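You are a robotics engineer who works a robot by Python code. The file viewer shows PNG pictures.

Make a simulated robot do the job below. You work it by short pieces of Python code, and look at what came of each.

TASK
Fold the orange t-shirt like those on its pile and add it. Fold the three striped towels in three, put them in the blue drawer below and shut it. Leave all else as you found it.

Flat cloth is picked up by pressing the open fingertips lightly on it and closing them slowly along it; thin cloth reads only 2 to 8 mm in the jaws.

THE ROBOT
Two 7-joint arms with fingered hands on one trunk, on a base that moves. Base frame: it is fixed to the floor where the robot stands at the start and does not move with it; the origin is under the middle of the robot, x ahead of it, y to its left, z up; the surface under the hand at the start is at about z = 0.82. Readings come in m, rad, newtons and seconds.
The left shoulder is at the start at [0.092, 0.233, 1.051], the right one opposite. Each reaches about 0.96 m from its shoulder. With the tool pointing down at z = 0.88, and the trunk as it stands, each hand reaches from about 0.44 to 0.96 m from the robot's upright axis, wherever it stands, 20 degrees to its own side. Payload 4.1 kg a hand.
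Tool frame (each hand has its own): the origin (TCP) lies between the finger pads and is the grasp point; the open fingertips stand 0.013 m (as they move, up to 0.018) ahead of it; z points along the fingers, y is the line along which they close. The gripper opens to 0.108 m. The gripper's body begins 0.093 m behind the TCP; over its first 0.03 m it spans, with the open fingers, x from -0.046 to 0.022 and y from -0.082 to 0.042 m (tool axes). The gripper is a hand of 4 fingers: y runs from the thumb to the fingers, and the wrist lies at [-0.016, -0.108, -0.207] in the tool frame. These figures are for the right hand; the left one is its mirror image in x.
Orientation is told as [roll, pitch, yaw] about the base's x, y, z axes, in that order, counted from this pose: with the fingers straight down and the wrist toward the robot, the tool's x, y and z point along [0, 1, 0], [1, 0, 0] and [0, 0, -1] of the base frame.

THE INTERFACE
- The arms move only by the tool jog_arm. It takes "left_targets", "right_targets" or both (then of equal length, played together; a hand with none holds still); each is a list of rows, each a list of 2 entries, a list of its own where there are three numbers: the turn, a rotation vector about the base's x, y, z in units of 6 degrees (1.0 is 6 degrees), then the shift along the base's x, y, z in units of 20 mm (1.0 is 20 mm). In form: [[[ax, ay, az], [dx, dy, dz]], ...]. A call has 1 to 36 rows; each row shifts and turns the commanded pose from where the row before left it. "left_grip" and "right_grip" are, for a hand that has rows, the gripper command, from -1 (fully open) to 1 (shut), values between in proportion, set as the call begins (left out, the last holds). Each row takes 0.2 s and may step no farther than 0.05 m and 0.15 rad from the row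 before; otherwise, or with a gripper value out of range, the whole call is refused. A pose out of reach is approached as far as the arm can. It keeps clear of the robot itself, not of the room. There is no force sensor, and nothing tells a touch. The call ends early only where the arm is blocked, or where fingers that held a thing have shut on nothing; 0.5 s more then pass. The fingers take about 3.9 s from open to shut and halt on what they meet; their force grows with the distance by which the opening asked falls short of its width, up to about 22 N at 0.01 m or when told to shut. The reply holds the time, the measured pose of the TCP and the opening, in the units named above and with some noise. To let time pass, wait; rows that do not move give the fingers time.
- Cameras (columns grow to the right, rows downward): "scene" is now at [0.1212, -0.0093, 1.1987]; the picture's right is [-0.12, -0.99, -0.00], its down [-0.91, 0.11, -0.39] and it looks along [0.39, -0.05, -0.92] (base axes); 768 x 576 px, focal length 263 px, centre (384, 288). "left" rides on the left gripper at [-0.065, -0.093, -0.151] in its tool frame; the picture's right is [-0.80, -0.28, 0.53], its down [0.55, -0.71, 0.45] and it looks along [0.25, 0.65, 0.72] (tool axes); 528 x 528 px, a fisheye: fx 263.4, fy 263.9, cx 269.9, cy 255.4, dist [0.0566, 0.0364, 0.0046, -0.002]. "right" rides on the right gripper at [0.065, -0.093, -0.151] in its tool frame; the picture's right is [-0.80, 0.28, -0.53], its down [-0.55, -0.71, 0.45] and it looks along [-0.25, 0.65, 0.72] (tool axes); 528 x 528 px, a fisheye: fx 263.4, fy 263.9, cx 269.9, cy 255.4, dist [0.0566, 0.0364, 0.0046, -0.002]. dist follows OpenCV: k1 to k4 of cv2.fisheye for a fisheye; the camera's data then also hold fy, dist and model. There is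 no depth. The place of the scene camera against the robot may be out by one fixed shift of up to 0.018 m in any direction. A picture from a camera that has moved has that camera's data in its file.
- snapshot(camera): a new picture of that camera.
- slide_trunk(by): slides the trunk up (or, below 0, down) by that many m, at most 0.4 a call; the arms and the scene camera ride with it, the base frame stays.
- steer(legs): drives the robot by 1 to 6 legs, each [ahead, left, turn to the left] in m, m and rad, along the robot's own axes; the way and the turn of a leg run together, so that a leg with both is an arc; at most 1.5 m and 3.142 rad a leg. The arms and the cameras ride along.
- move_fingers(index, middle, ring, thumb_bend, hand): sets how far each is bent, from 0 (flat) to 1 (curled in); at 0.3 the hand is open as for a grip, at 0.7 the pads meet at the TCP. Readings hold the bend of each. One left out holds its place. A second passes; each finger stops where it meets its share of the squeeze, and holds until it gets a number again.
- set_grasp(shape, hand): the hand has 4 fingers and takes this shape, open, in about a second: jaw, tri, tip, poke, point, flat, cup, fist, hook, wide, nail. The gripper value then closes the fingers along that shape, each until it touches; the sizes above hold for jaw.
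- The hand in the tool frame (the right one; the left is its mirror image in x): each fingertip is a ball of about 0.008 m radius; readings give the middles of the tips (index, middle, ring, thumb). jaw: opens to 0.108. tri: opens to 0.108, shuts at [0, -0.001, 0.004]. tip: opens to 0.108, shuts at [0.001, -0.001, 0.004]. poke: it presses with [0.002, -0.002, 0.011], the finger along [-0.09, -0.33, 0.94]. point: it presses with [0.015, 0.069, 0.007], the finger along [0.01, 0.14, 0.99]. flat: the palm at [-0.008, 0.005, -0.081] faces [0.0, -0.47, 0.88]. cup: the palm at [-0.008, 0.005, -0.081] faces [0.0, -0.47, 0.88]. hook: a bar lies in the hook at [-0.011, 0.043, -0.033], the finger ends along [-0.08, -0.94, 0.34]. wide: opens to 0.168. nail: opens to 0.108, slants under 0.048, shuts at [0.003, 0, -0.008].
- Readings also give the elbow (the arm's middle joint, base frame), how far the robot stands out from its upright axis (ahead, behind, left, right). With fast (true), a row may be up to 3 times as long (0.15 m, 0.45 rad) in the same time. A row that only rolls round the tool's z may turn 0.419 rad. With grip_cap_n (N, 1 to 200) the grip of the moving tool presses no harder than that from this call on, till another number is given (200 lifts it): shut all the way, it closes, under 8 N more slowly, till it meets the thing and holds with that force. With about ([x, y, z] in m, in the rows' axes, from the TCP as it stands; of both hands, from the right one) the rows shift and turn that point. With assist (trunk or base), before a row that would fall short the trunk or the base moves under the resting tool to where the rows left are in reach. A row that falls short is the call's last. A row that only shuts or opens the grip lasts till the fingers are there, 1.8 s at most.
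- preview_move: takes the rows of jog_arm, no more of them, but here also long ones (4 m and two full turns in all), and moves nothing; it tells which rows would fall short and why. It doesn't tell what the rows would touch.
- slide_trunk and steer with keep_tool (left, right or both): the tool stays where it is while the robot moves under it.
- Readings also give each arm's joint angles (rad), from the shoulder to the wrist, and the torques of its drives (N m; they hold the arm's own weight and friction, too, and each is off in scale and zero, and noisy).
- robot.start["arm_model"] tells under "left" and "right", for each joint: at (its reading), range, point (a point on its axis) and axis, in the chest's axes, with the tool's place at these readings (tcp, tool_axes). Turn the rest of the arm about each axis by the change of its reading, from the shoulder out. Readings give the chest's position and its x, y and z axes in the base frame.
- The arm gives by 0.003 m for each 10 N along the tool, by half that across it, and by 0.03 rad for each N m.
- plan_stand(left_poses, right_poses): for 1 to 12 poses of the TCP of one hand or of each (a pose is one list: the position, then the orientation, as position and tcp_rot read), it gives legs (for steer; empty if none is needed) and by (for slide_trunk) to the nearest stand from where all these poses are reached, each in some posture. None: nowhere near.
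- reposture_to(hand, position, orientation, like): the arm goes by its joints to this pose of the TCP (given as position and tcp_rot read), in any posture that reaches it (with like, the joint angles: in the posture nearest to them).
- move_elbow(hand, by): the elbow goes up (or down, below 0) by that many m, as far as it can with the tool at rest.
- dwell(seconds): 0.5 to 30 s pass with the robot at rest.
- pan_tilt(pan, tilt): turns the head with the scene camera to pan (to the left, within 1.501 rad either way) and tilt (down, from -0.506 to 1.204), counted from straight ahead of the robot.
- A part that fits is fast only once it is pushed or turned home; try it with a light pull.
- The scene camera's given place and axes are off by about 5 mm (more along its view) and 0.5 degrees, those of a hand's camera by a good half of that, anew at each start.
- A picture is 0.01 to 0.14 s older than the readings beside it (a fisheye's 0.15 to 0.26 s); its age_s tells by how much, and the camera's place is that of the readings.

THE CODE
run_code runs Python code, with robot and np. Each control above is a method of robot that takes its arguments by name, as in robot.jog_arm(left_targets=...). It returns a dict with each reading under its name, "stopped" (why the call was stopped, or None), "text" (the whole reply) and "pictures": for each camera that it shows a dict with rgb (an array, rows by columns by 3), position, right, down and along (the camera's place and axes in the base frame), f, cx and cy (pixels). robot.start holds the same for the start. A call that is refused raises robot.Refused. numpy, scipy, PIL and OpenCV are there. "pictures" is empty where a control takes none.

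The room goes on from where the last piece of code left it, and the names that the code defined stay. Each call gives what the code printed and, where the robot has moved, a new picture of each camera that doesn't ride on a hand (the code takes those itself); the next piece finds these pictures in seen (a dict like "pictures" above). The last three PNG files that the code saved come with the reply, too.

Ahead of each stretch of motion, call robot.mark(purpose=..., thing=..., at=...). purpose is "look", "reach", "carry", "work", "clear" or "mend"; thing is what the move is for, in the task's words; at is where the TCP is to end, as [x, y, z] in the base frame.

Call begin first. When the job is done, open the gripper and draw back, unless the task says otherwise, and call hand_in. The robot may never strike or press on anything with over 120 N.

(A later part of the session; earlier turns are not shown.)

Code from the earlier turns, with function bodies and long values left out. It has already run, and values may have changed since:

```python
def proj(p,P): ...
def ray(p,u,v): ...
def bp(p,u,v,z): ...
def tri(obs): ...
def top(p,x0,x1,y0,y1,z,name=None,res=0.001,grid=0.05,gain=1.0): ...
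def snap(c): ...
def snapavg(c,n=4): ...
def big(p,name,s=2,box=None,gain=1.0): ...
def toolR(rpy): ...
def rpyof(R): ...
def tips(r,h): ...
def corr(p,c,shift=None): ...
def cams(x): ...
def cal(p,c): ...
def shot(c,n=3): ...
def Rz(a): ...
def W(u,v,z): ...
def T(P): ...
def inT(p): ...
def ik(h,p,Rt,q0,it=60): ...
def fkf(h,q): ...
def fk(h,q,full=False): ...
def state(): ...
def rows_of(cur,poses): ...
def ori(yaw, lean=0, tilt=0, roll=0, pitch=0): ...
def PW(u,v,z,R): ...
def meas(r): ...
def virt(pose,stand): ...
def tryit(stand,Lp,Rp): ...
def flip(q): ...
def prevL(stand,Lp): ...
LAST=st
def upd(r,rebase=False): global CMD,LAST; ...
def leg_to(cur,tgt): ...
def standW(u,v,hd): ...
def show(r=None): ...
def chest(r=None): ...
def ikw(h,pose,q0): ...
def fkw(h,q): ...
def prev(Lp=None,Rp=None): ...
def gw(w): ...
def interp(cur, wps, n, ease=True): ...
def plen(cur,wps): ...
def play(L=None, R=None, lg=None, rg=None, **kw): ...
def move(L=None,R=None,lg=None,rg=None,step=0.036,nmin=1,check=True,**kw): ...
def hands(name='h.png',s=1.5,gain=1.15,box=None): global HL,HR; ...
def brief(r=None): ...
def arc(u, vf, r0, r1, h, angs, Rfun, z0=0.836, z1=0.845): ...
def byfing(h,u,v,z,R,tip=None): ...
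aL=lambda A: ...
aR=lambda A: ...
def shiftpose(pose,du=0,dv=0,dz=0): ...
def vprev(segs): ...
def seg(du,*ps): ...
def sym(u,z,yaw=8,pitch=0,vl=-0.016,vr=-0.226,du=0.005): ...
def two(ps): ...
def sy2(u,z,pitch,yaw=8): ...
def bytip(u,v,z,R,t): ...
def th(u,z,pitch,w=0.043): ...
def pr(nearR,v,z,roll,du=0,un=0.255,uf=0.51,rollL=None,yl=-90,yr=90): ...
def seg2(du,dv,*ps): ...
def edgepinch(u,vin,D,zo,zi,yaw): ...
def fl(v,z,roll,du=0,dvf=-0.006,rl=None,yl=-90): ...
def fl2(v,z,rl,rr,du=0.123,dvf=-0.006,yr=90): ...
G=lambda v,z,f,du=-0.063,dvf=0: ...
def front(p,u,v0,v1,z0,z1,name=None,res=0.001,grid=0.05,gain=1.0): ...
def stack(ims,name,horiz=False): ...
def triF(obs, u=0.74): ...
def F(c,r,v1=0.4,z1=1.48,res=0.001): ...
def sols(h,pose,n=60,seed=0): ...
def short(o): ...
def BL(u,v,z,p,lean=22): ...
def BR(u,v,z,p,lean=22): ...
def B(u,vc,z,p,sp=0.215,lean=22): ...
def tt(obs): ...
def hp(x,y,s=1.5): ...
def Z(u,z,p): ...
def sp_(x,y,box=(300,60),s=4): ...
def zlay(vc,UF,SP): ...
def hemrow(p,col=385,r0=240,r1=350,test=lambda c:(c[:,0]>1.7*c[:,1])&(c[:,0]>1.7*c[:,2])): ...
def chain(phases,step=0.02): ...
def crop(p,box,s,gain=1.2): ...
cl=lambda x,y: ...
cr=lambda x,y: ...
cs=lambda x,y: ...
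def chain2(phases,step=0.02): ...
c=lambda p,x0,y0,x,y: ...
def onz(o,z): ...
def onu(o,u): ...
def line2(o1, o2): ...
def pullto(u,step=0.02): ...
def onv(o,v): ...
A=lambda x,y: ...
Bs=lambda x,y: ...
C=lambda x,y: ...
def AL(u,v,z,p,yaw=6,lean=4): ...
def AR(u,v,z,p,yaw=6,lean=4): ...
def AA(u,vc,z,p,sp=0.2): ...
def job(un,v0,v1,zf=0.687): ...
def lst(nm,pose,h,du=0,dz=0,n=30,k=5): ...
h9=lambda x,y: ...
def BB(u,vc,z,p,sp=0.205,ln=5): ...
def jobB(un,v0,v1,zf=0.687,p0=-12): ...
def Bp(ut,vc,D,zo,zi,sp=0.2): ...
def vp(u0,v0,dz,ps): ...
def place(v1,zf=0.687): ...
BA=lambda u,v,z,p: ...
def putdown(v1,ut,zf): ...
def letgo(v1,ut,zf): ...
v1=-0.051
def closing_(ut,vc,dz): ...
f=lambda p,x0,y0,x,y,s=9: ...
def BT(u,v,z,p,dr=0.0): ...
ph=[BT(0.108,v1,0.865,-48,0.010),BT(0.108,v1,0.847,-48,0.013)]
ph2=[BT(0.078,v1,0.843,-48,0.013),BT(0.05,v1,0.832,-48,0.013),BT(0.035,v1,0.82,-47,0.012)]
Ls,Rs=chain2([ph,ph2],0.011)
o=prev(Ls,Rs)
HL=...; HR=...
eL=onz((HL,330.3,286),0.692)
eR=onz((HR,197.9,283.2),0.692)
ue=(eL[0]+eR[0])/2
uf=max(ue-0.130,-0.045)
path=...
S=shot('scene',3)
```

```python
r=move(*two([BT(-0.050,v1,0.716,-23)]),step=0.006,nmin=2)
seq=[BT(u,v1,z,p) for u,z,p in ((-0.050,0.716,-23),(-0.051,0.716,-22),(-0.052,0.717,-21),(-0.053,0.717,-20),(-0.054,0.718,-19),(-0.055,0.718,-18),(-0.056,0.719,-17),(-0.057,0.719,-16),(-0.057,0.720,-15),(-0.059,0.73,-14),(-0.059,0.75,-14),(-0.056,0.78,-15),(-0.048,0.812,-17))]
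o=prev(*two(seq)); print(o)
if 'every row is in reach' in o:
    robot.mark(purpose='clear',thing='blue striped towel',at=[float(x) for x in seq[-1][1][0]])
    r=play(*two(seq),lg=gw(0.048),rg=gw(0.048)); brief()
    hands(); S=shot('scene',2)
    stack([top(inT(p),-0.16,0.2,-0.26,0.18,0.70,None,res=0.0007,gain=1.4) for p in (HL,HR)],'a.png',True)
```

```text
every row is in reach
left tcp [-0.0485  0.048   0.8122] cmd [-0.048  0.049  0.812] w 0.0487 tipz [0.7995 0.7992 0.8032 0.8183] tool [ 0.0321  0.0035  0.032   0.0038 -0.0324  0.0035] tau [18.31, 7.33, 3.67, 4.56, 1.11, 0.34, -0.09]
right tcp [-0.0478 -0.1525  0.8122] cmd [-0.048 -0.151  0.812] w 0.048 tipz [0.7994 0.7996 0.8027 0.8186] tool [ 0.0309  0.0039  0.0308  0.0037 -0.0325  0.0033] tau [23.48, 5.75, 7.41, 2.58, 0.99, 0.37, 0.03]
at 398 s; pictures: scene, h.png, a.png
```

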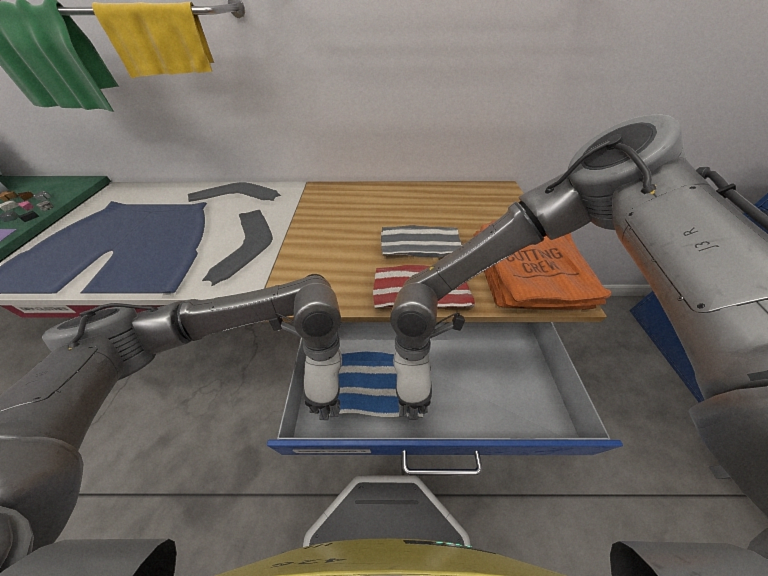

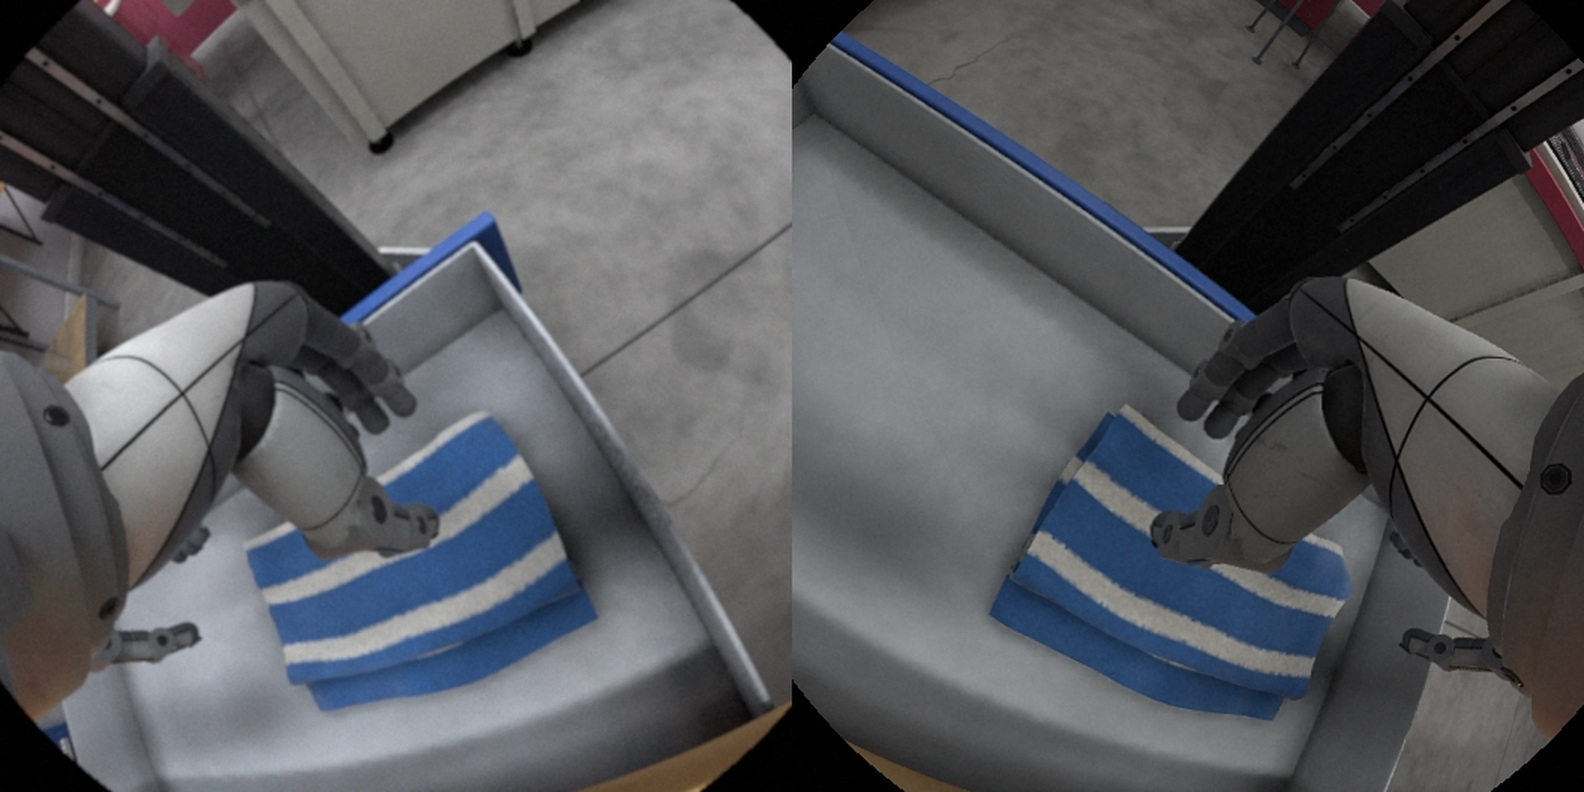

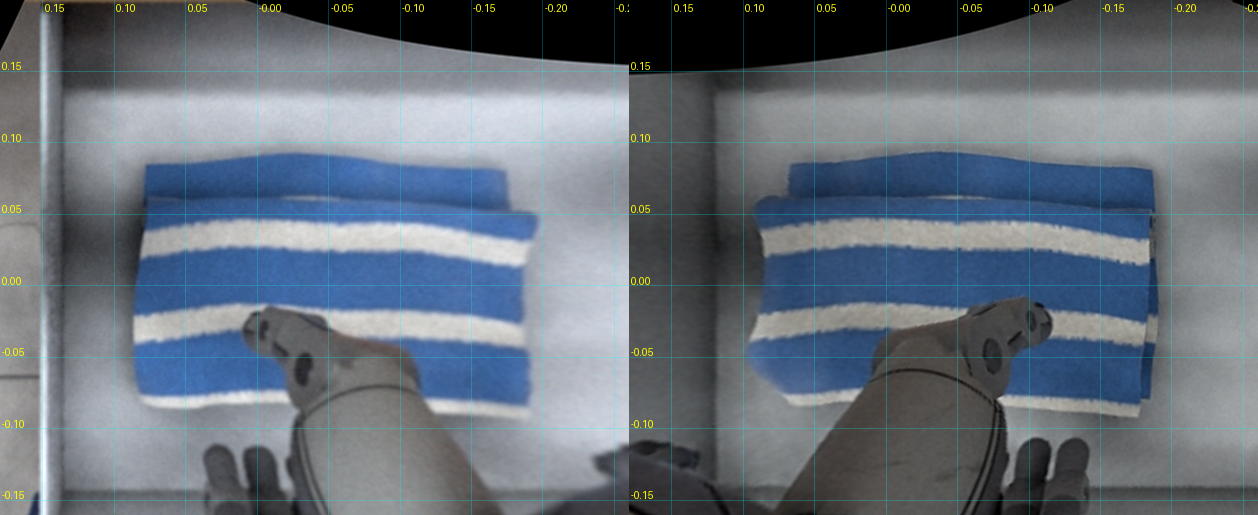

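```python
vc=-0.19; UT=0.207
pre=Bp(UT-0.004,vc,0.064,0.872,0.883)
down=[Bp(UT,vc,0.064,0.8272,0.8345)]
print(prev(*two([BA(0.0,-0.08,0.87,-16),BA(0.10,-0.16,0.90,-14),pre]+down+[Bp(UT,vc,0.027,0.8272,0.8345)])))
robot.mark(purpose='reach',thing='red striped towel',at=[float(x) for x in down[0][1][0]])
r=move(*two([BA(-0.02,-0.07,0.865,-16),BA(0.09,-0.15,0.90,-14),pre]),step=0.032); brief()
hands(); S=shot('scene',2)
stack([top(inT(p),0.08,0.36,-0.42,0.02,0.838,None,res=0.0006,gain=1.3) for p in (HL,HR)],'a.png',True)
top(inT(S),-0.16,0.2,-0.26,0.18,0.70,'b.png',res=0.0006,gain=1.3)
```

```text
every row is in reach
left tcp [ 0.1708 -0.0909  0.8816] cmd [ 0.1708 -0.09    0.8814] w 0.0487 tipz [0.8726 0.8723 0.8763 0.8838] tool [ 0.0321  0.0035  0.032   0.0038 -0.0324  0.0035] tau [27.31, 7.26, 4.44, 2.16, 1.12, 0.59, -0.23]
right tcp [ 0.171  -0.2906  0.8816] cmd [ 0.1708 -0.29    0.8814] w 0.048 tipz [0.8725 0.8727 0.8762 0.8839] tool [ 0.0309  0.0039  0.0308  0.0037 -0.0325  0.0033] tau [28.55, 7.13, 7.82, -1.62, 1.04, 0.8, 0.05]
at 401 s; pictures: scene, h.png, a.png, b.png
```

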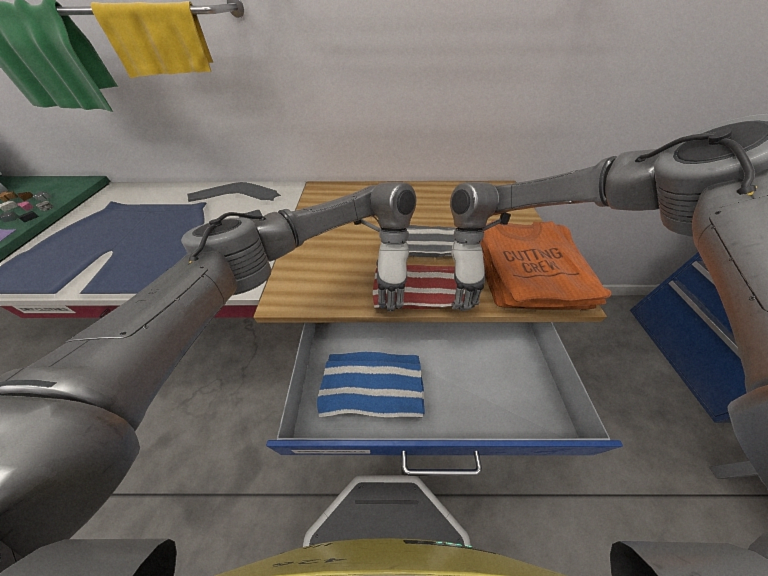

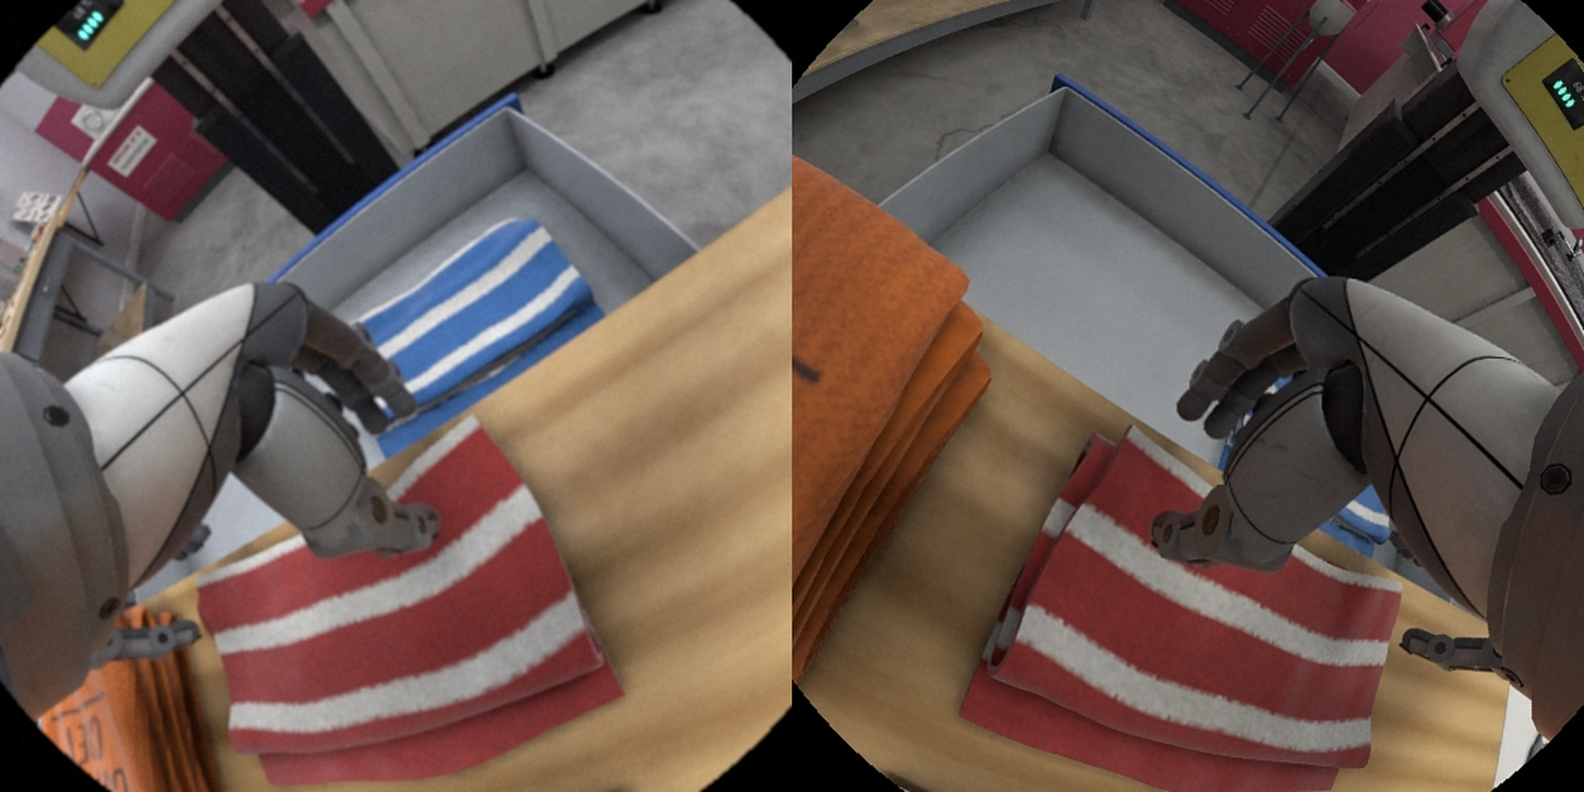

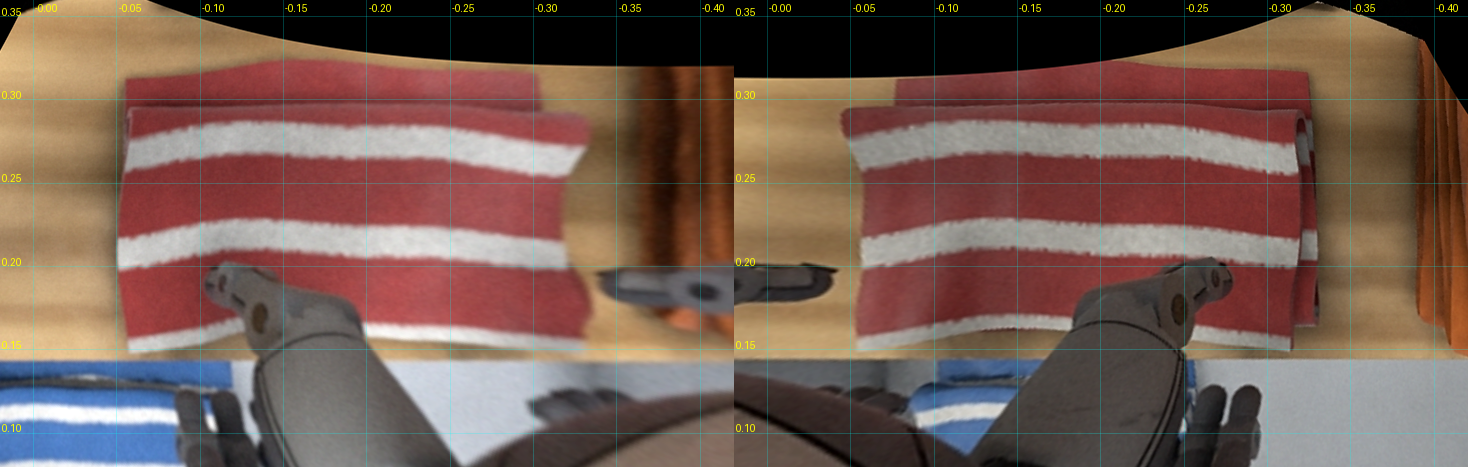

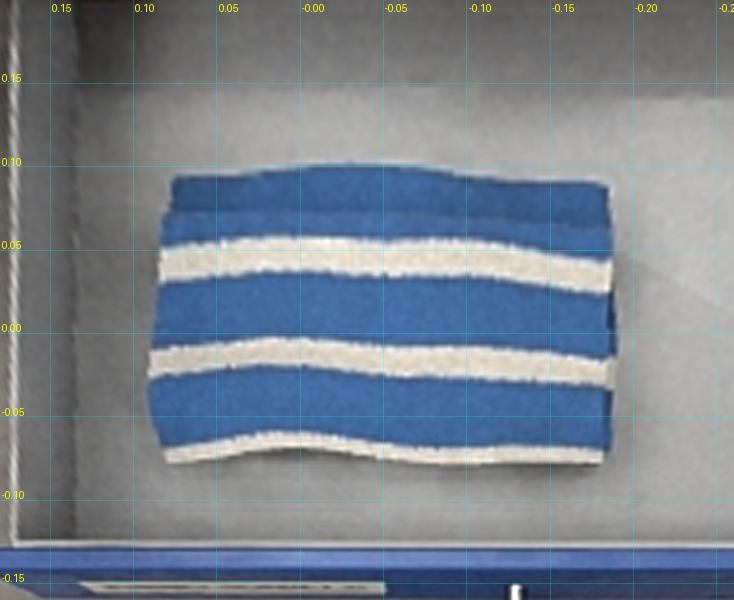

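```python
UT=0.204
r=move(*two([Bp(UT-0.002,vc,0.064,0.845,0.854),Bp(UT,vc,0.064,0.8278,0.8345)]),step=0.012); brief()
print(T(tips(LAST,'left')),T(tips(LAST,'right')))
hands(s=2.6,box=(130,200,400,420),gain=1.3)
```

```text
left tcp [ 0.1718 -0.0913  0.8364] cmd [ 0.1718 -0.09    0.8351] w 0.049 tipz [0.8295 0.8292 0.8333 0.8364] tool [ 0.0321  0.0035  0.032   0.0038 -0.0324  0.0035] tau [26.67, 5.83, 2.82, 2.64, 1.0, 0.49, -0.31]
right tcp [ 0.172  -0.2912  0.8365] cmd [ 0.1718 -0.29    0.8351] w 0.0482 tipz [0.8293 0.8296 0.8331 0.8367] tool [ 0.0309  0.0039  0.0308  0.0037 -0.0325  0.0033] tau [26.45, 7.16, 6.12, -0.34, 0.91, 0.56, -0.05]
[[ 0.1402 -0.0822  0.8295]
 [ 0.1404 -0.1017  0.8292]
 [ 0.1404 -0.1191  0.8333]
 [ 0.2044 -0.0953  0.8364]] [[ 0.1417 -0.2991  0.8293]
 [ 0.1418 -0.2807  0.8296]
 [ 0.1403 -0.2643  0.8331]
 [ 0.2047 -0.2881  0.8367]]
at 402 s; pictures: scene, h.png
```

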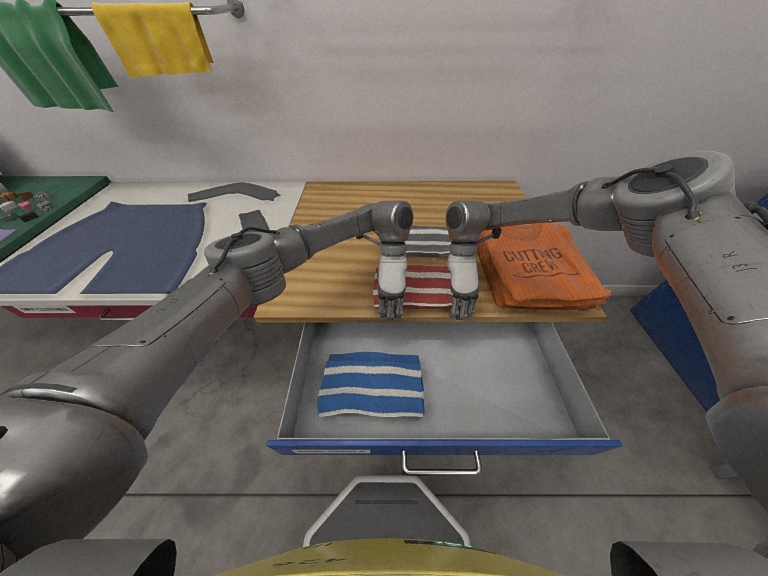

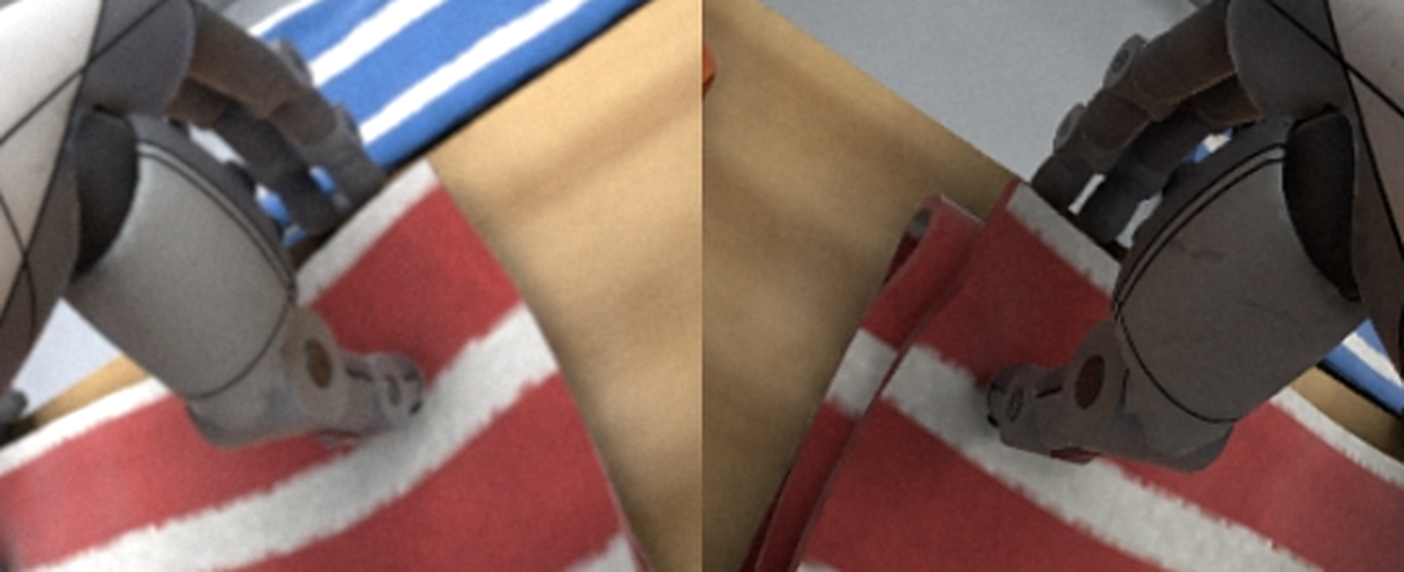

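```python
def closing2(ut,vc,dz=0.0,zi=0.8342): return [Bp(ut,vc,D,zo+dz,zi+dz) for D,zo in ((0.061,0.8272),(0.0555,0.8268),(0.05,0.8266),(0.0445,0.8266),(0.039,0.8266),(0.0335,0.8266),(0.028,0.8268),(0.024,0.8272),(0.023,0.8276))]
r=play(*two(closing2(UT,vc)),lg=1,rg=1); brief()
hands('h0.png',s=2.6,box=(130,200,400,420),gain=1.3)
robot.mark(purpose='carry',thing='red striped towel',at=[float(x) for x in BA(-0.03,-0.365,0.717,-25)[1][0]])
r=move(*two([BA(0.191,vc,0.86,-28),BA(0.188,vc,0.90,-42)]),step=0.018); brief()
hands(s=2.2,box=(110,170,420,470),gain=1.3)
S=shot('scene',2); big(S,'a.png',6,(355,235,505,330),1.4)
```

```text
left tcp [ 0.1918 -0.0915  0.8359] cmd [ 0.1918 -0.09    0.8347] w 0.0019 tipz [0.8319 0.8309 0.8341 0.8379] tool [ 0.0029  0.0033  0.004   0.004  -0.0167  0.003 ] tau [26.58, 8.71, 3.72, 2.42, 0.57, 0.64, -0.14]
right tcp [ 0.1921 -0.2902  0.8359] cmd [ 0.1918 -0.29    0.8347] w 0.0036 tipz [0.8302 0.8297 0.8349 0.8388] tool [ 0.005   0.0044  0.0062  0.0047 -0.0219  0.0036] tau [26.3, 7.94, 6.34, -1.61, 0.52, 0.47, 0.04]
left tcp [ 0.1889 -0.0911  0.9   ] cmd [ 0.188 -0.09   0.9  ] w 0.0 tipz [0.8968 0.8961 0.8981 0.9068] tool [ 0.0001  0.0043  0.0015  0.0039 -0.015   0.0043] tau [25.36, 8.58, 5.24, 1.74, 0.57, 0.88, -0.14]
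right tcp [ 0.1889 -0.2902  0.8999] cmd [ 0.188 -0.29   0.9  ] w 0.0 tipz [0.8952 0.8969 0.8996 0.9084] tool [ 0.0019  0.0046 -0.0003  0.0043 -0.017   0.0039] tau [24.28, 5.94, 7.04, -1.6, 0.56, 0.77, 0.09]
at 408 s; pictures: scene, h0.png, h.png, a.png
```

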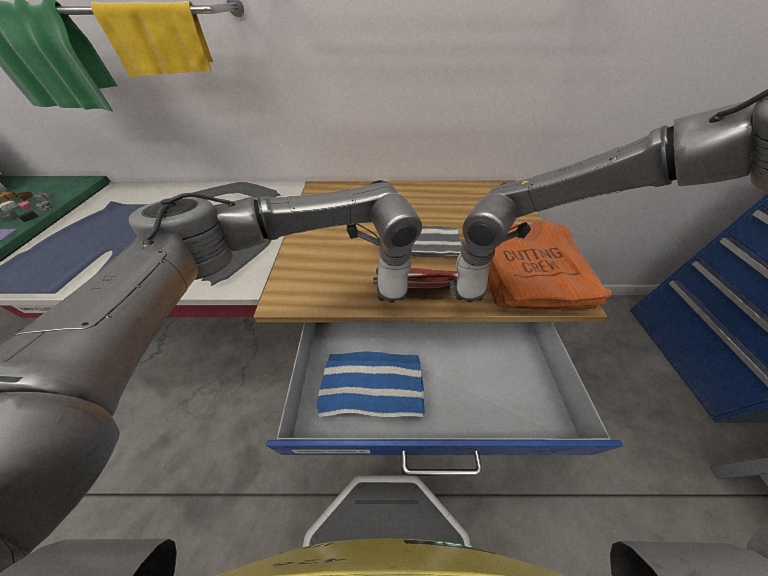

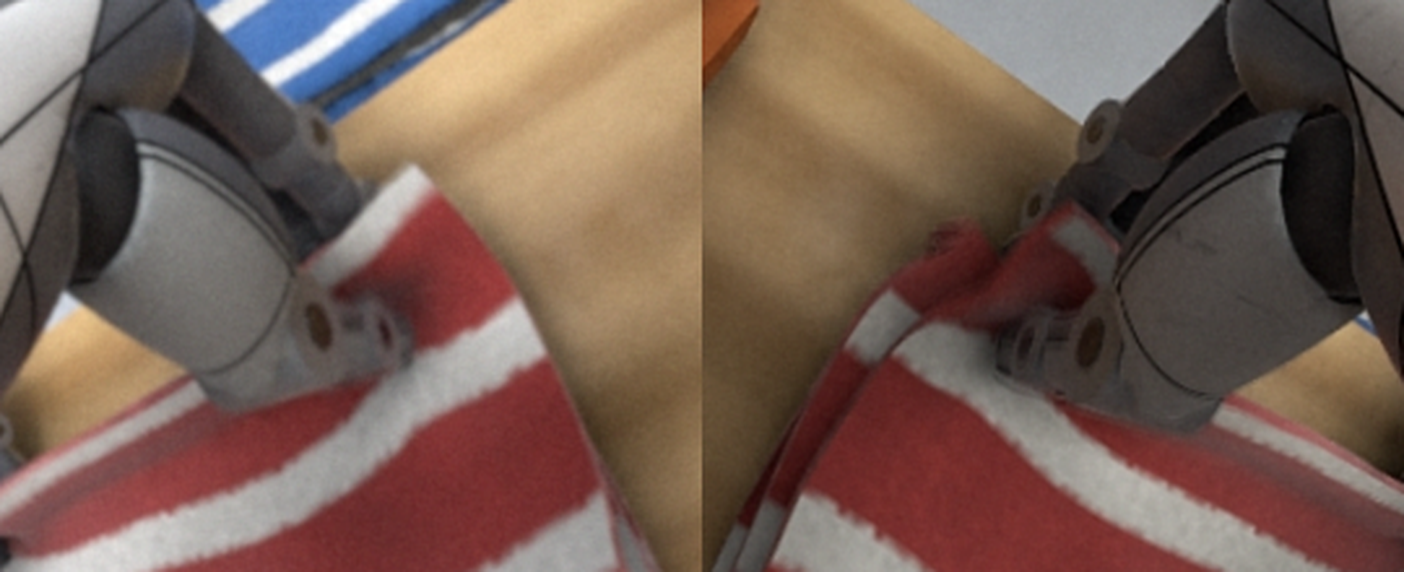

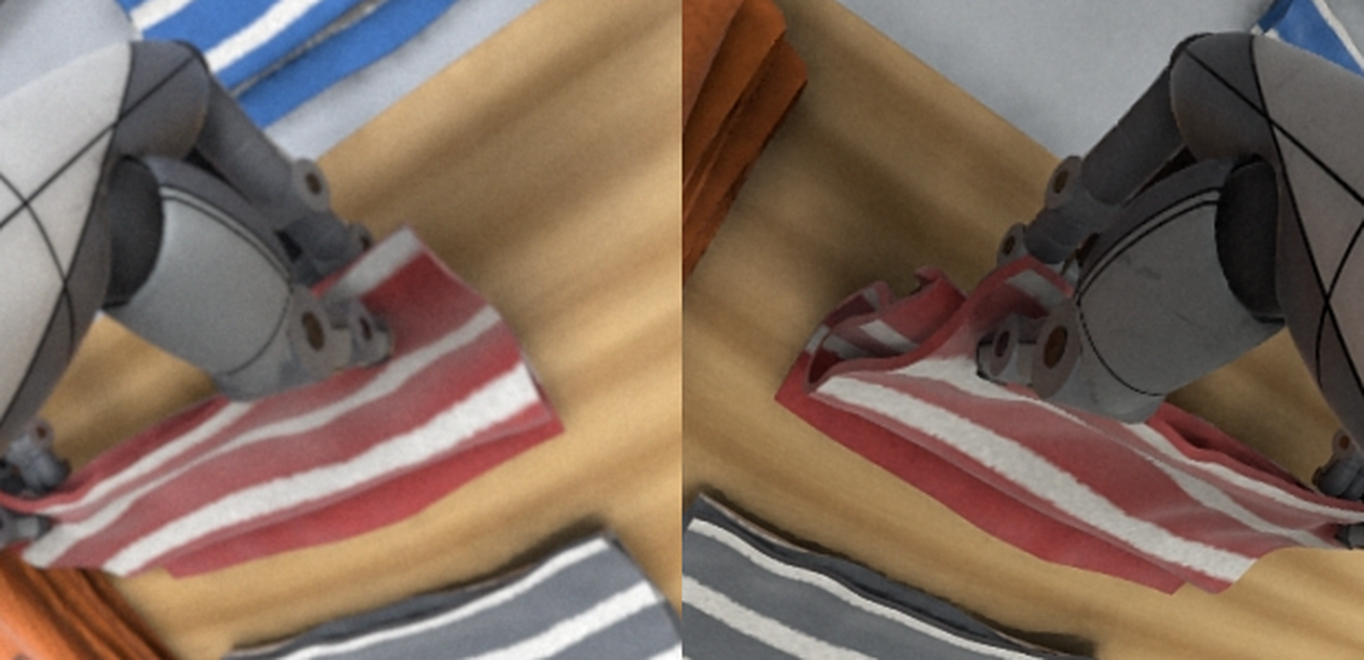

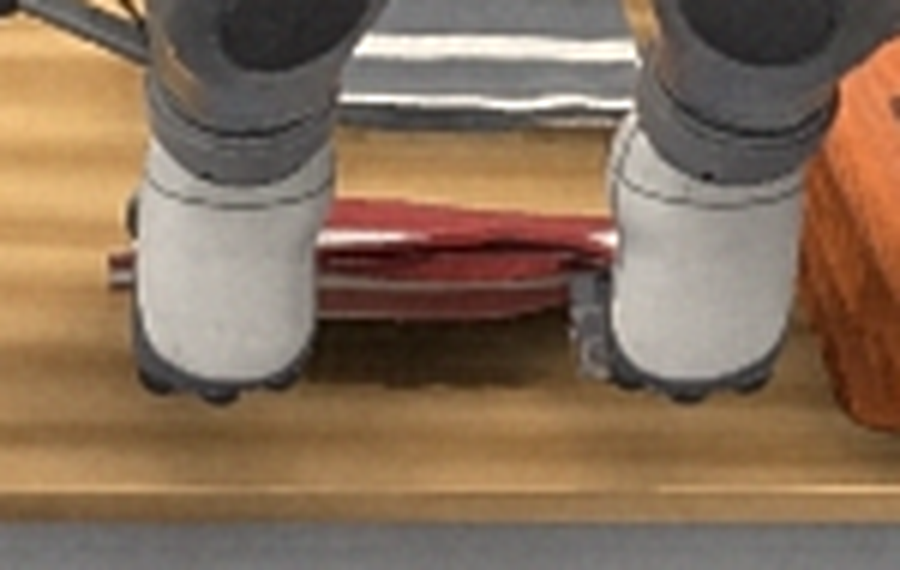

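```python
HL=shot('left',5); HR=shot('right',5); S=shot('scene',5)
stack([crop(HR,(140,250,310,380),5.5,2.0),crop(HL,(90,320,260,450),5.5,1.6)],'a.png',True)
stack([crop(HR,(300,330,440,450),6,2.0),crop(S,(400,255,490,310),10,1.7)],'b.png',True)
```

```text
at 408 s; pictures: a.png, b.png
```

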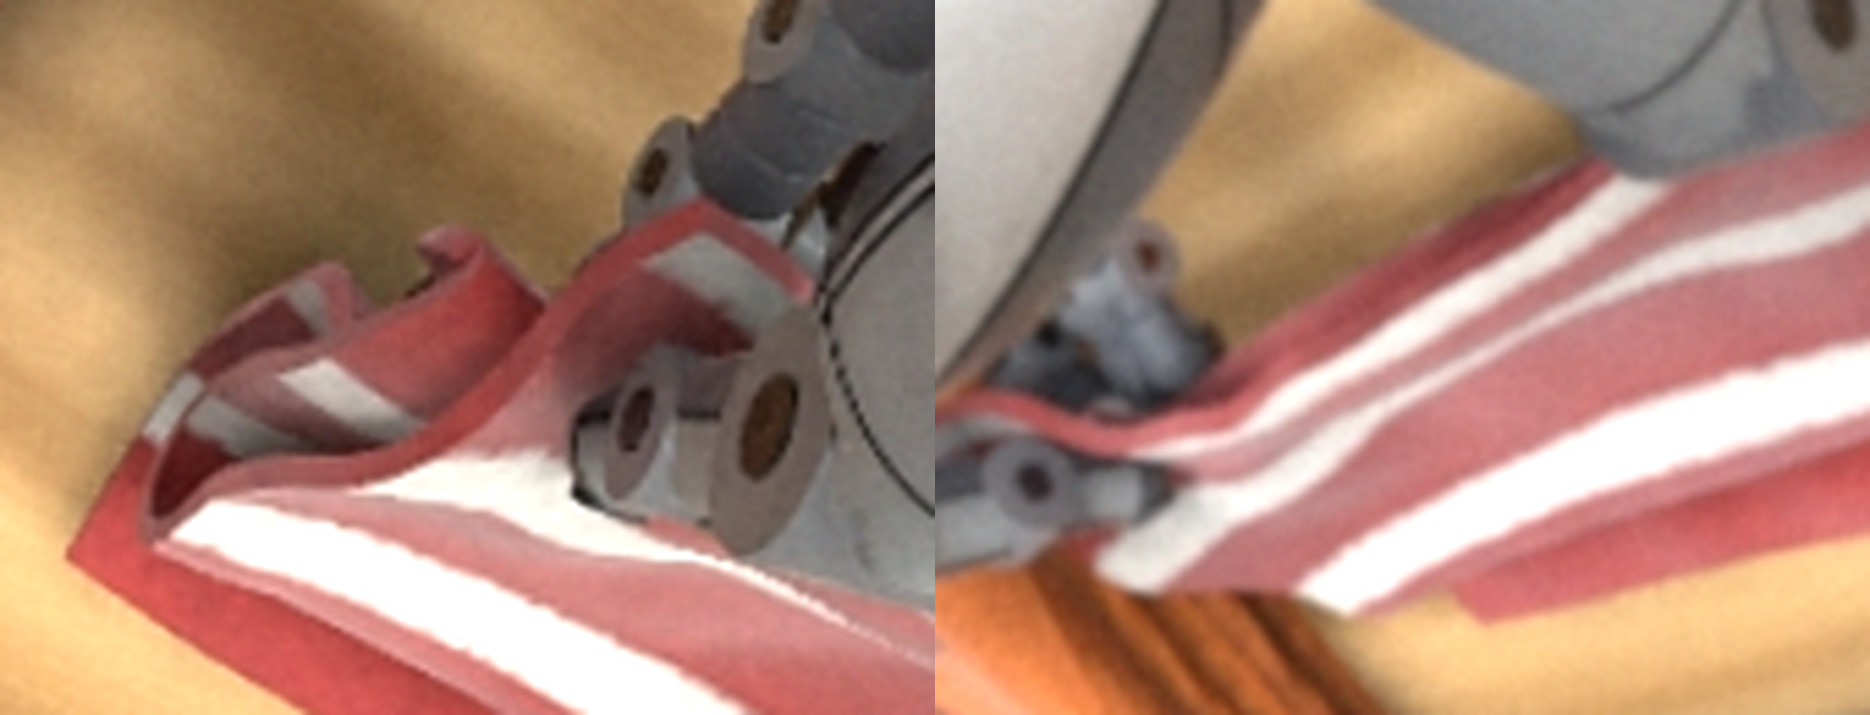

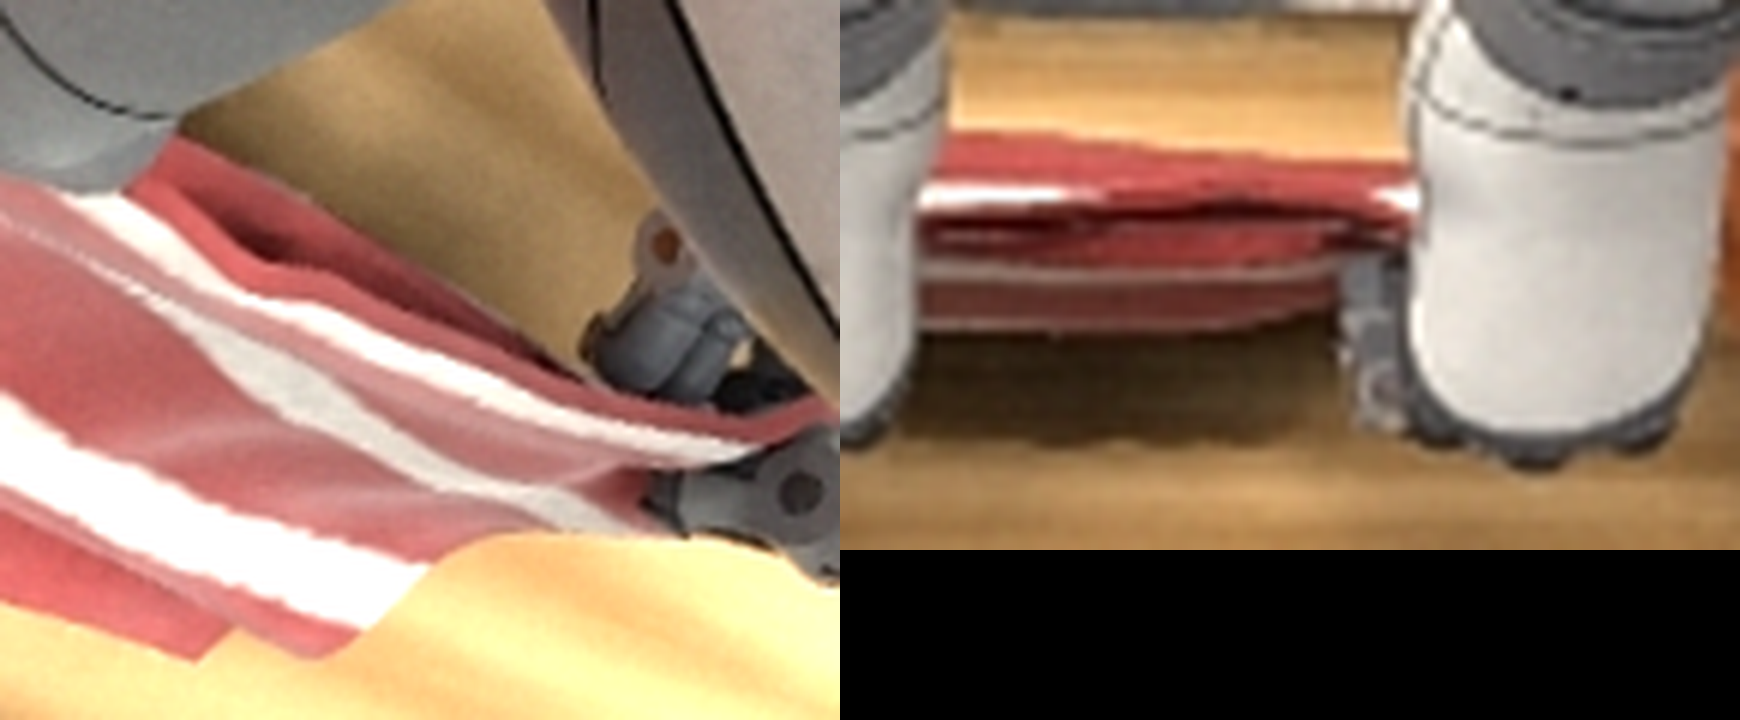

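```python
v1=-0.365
r=move(*two([BA(0.19,vc,0.95,-46),BA(0.165,vc-0.005,1.0,-48),BA(0.09,-0.23,0.995,-48),BA(0.065,-0.31,0.95,-48),BA(0.085,v1,0.905,-48),BA(0.10,v1,0.885,-48)]),step=0.026); brief()
```

```text
left tcp [ 0.1002 -0.2665  0.8851] cmd [ 0.1   -0.265  0.885] w 0.0 tipz [0.8821 0.8814 0.8832 0.8933] tool [ 0.0001  0.0043  0.0015  0.0039 -0.015   0.0043] tau [22.76, 6.4, 5.29, 2.06, 0.47, 0.61, -0.22]
right tcp [ 0.1006 -0.4656  0.8847] cmd [ 0.1   -0.465  0.885] w 0.0 tipz [0.8822 0.8821 0.8844 0.8947] tool [ 0.      0.0037 -0.0003  0.0043 -0.017   0.0039] tau [18.73, 4.98, 6.95, -0.11, 0.38, 0.59, 0.09]
at 412 s; pictures: scene
```

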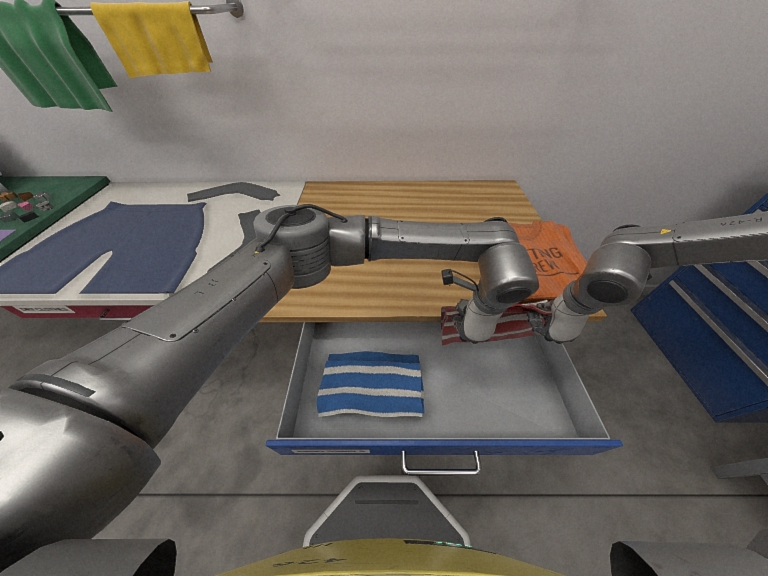

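```python
S=shot('scene',3); HL=shot('left',4); HR=shot('right',4)
stack([crop(HR,(195,220,285,310),9,1.9),crop(HL,(135,300,215,390),9,1.5)],'a.png',True)
stack([crop(HL,(260,230,350,320),9,1.5),crop(HR,(310,300,400,390),9,1.9)],'b.png',True)
big(S,'c.png',7,(420,290,560,380),1.5)
```

```text
at 414 s; pictures: a.png, b.png, c.png
```

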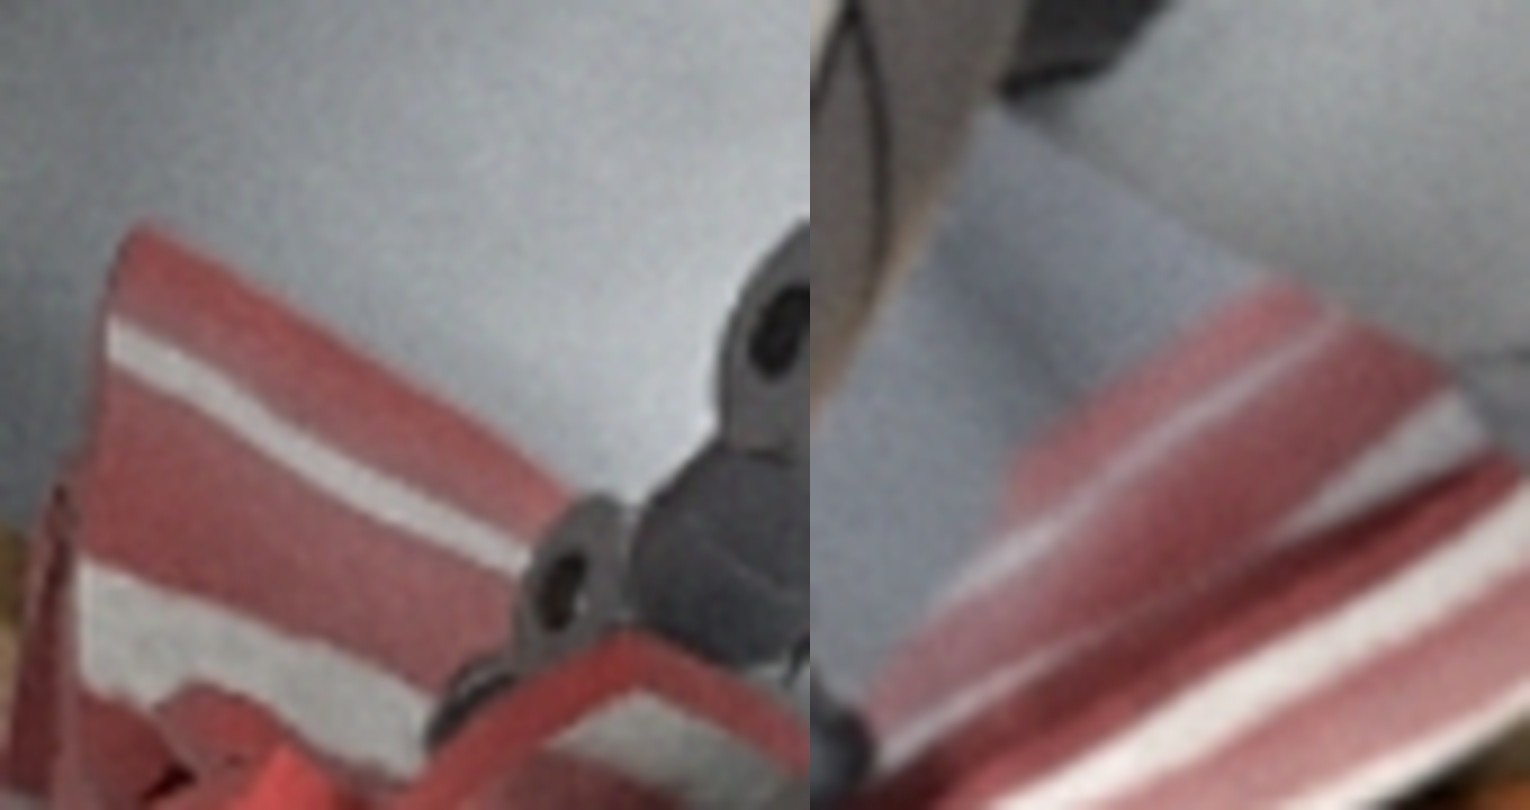

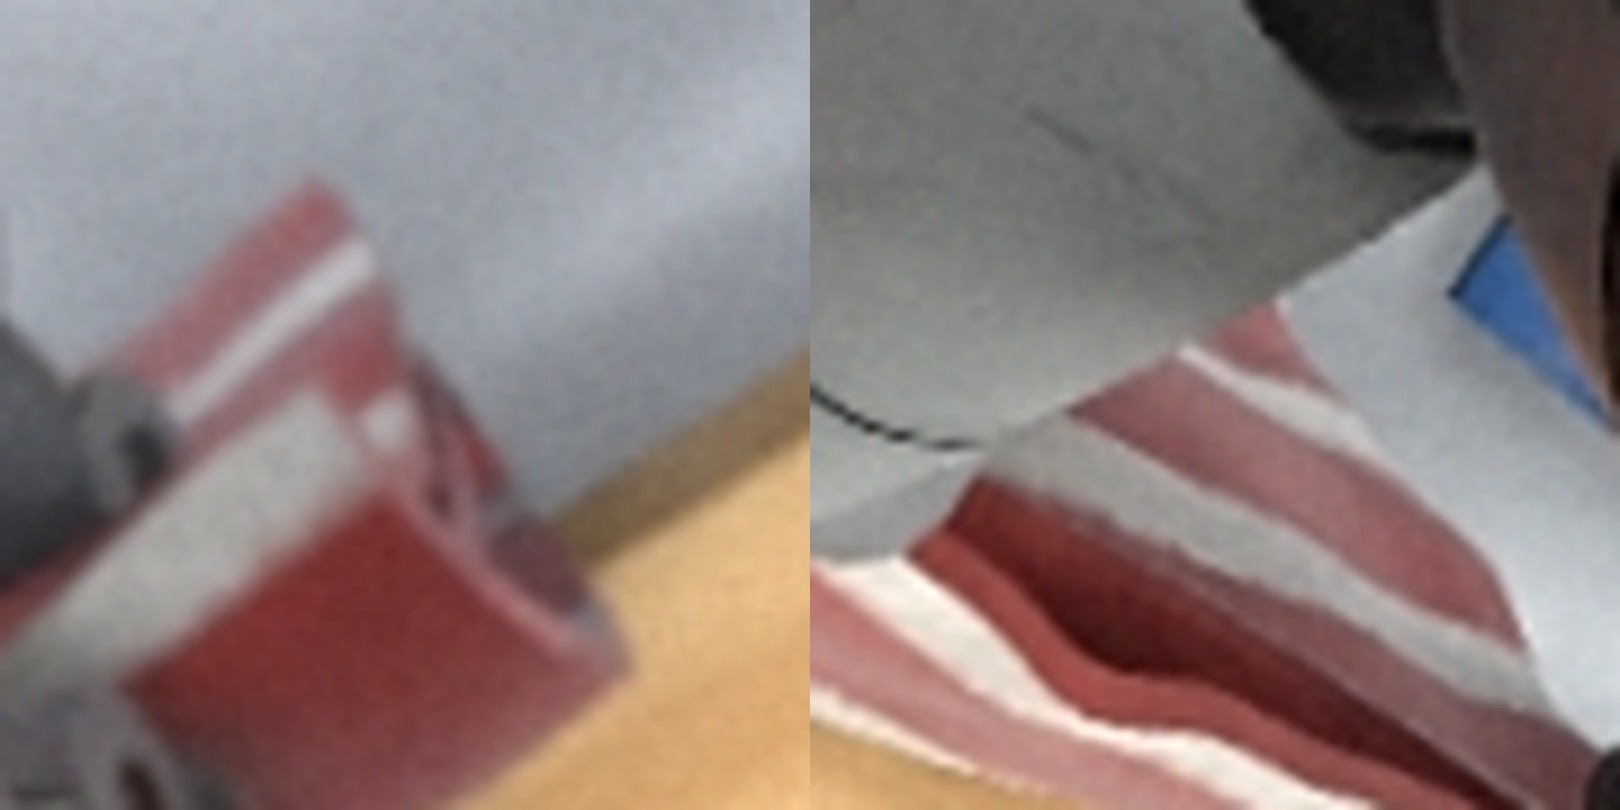

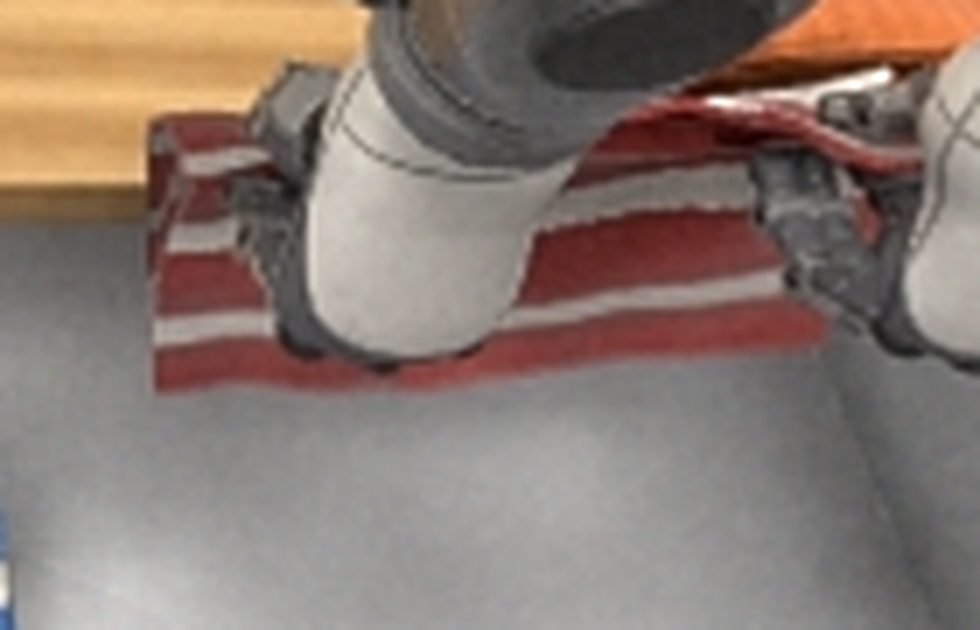

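```python
print('R corner',tt([f(HR,195,220,138,224),f(HL,135,300,1012-810,458),f(S,420,290,826,345,7)]))
print('R stripe7',tt([f(HR,195,220,108,335),f(HL,135,300,950-810,600)]))
print('L corner',tt([f(HL,260,230,320,175),f(S,420,290,157,393,7)]))
print('L stripe7',tt([f(HL,260,230,372,255),f(HR,310,300,1355-810,425),f(S,420,290,157,333,7)]))
print('L stripe6',tt([f(HL,260,230,408,420),f(HR,310,300,1535-810,675),f(S,420,290,165,240,7)]))
for z in (0.755,0.775): print('far fold L',onz(f(HL,260,230,420,352),z),'R',onz(f(HR,195,220,70,470),z))
```

```text
R corner (array([ 0.1063, -0.5147,  0.7548]), [[0.8, -0.9], [-0.2, 2.8], [-0.7, 1.0]])
R stripe7 (array([ 0.1128, -0.512 ,  0.785 ]), [[0.7, -0.9], [0.4, 0.7]])
L corner (array([ 0.0931, -0.2481,  0.7466]), [[-0.0, 0.0], [0.0, -0.0]])
L stripe7 (array([ 0.1069, -0.2484,  0.7592]), [[0.3, 3.0], [0.6, 2.0], [0.1, 1.9]])
L stripe6 (array([ 0.1129, -0.2443,  0.8172]), [[1.6, 2.2], [0.3, 2.5], [0.6, 2.0]])
far fold L [ 0.1188 -0.2495  0.755 ] R [ 0.139  -0.5045  0.755 ]
far fold L [ 0.1143 -0.2462  0.775 ] R [ 0.1328 -0.5061  0.775 ]
at 414 s; pictures: none, as the robot has not moved
```

```python
ph=[BT(0.099,v1,0.86,-48,-0.010),BT(0.098,v1,0.834,-48,-0.014)]
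ph2=[BT(0.072,v1,0.830,-48,-0.014),BT(0.05,v1,0.821,-48,-0.014),BT(0.044,v1,0.812,-48,-0.014)]
Ls,Rs=chain2([ph,ph2],0.011); o=prev(Ls,Rs); print(o)
def look4():
    global S,HL,HR
    S=shot('scene',3); HL=shot('left',4); HR=shot('right',4)
    stack([crop(HL,(260,230,370,340),7,1.5),crop(HR,(150,230,260,340),7,1.9)],'a.png',True)
if 'every row is in reach' in o:
    r=play(Ls,Rs); brief(); look4()
    big(S,'c.png',7,(420,310,560,400),1.5)
```

```text
every row is in reach
left tcp [ 0.0441 -0.2672  0.8114] cmd [ 0.044 -0.265  0.812] w 0.0 tipz [0.8085 0.8077 0.8095 0.8196] tool [ 0.0001  0.0043  0.0015  0.0039 -0.015   0.0043] tau [20.94, 2.99, 5.11, 2.79, 0.75, 0.58, -0.29]
right tcp [ 0.0451 -0.4657  0.7977] cmd [ 0.044 -0.465  0.798] w 0.0 tipz [0.7946 0.7951 0.7974 0.8077] tool [ 0.0012  0.0033 -0.0003  0.0043 -0.017   0.0039] tau [18.06, 7.78, 4.98, 1.2, 0.44, 0.61, 0.05]
at 417 s; pictures: scene, a.png, c.png
```

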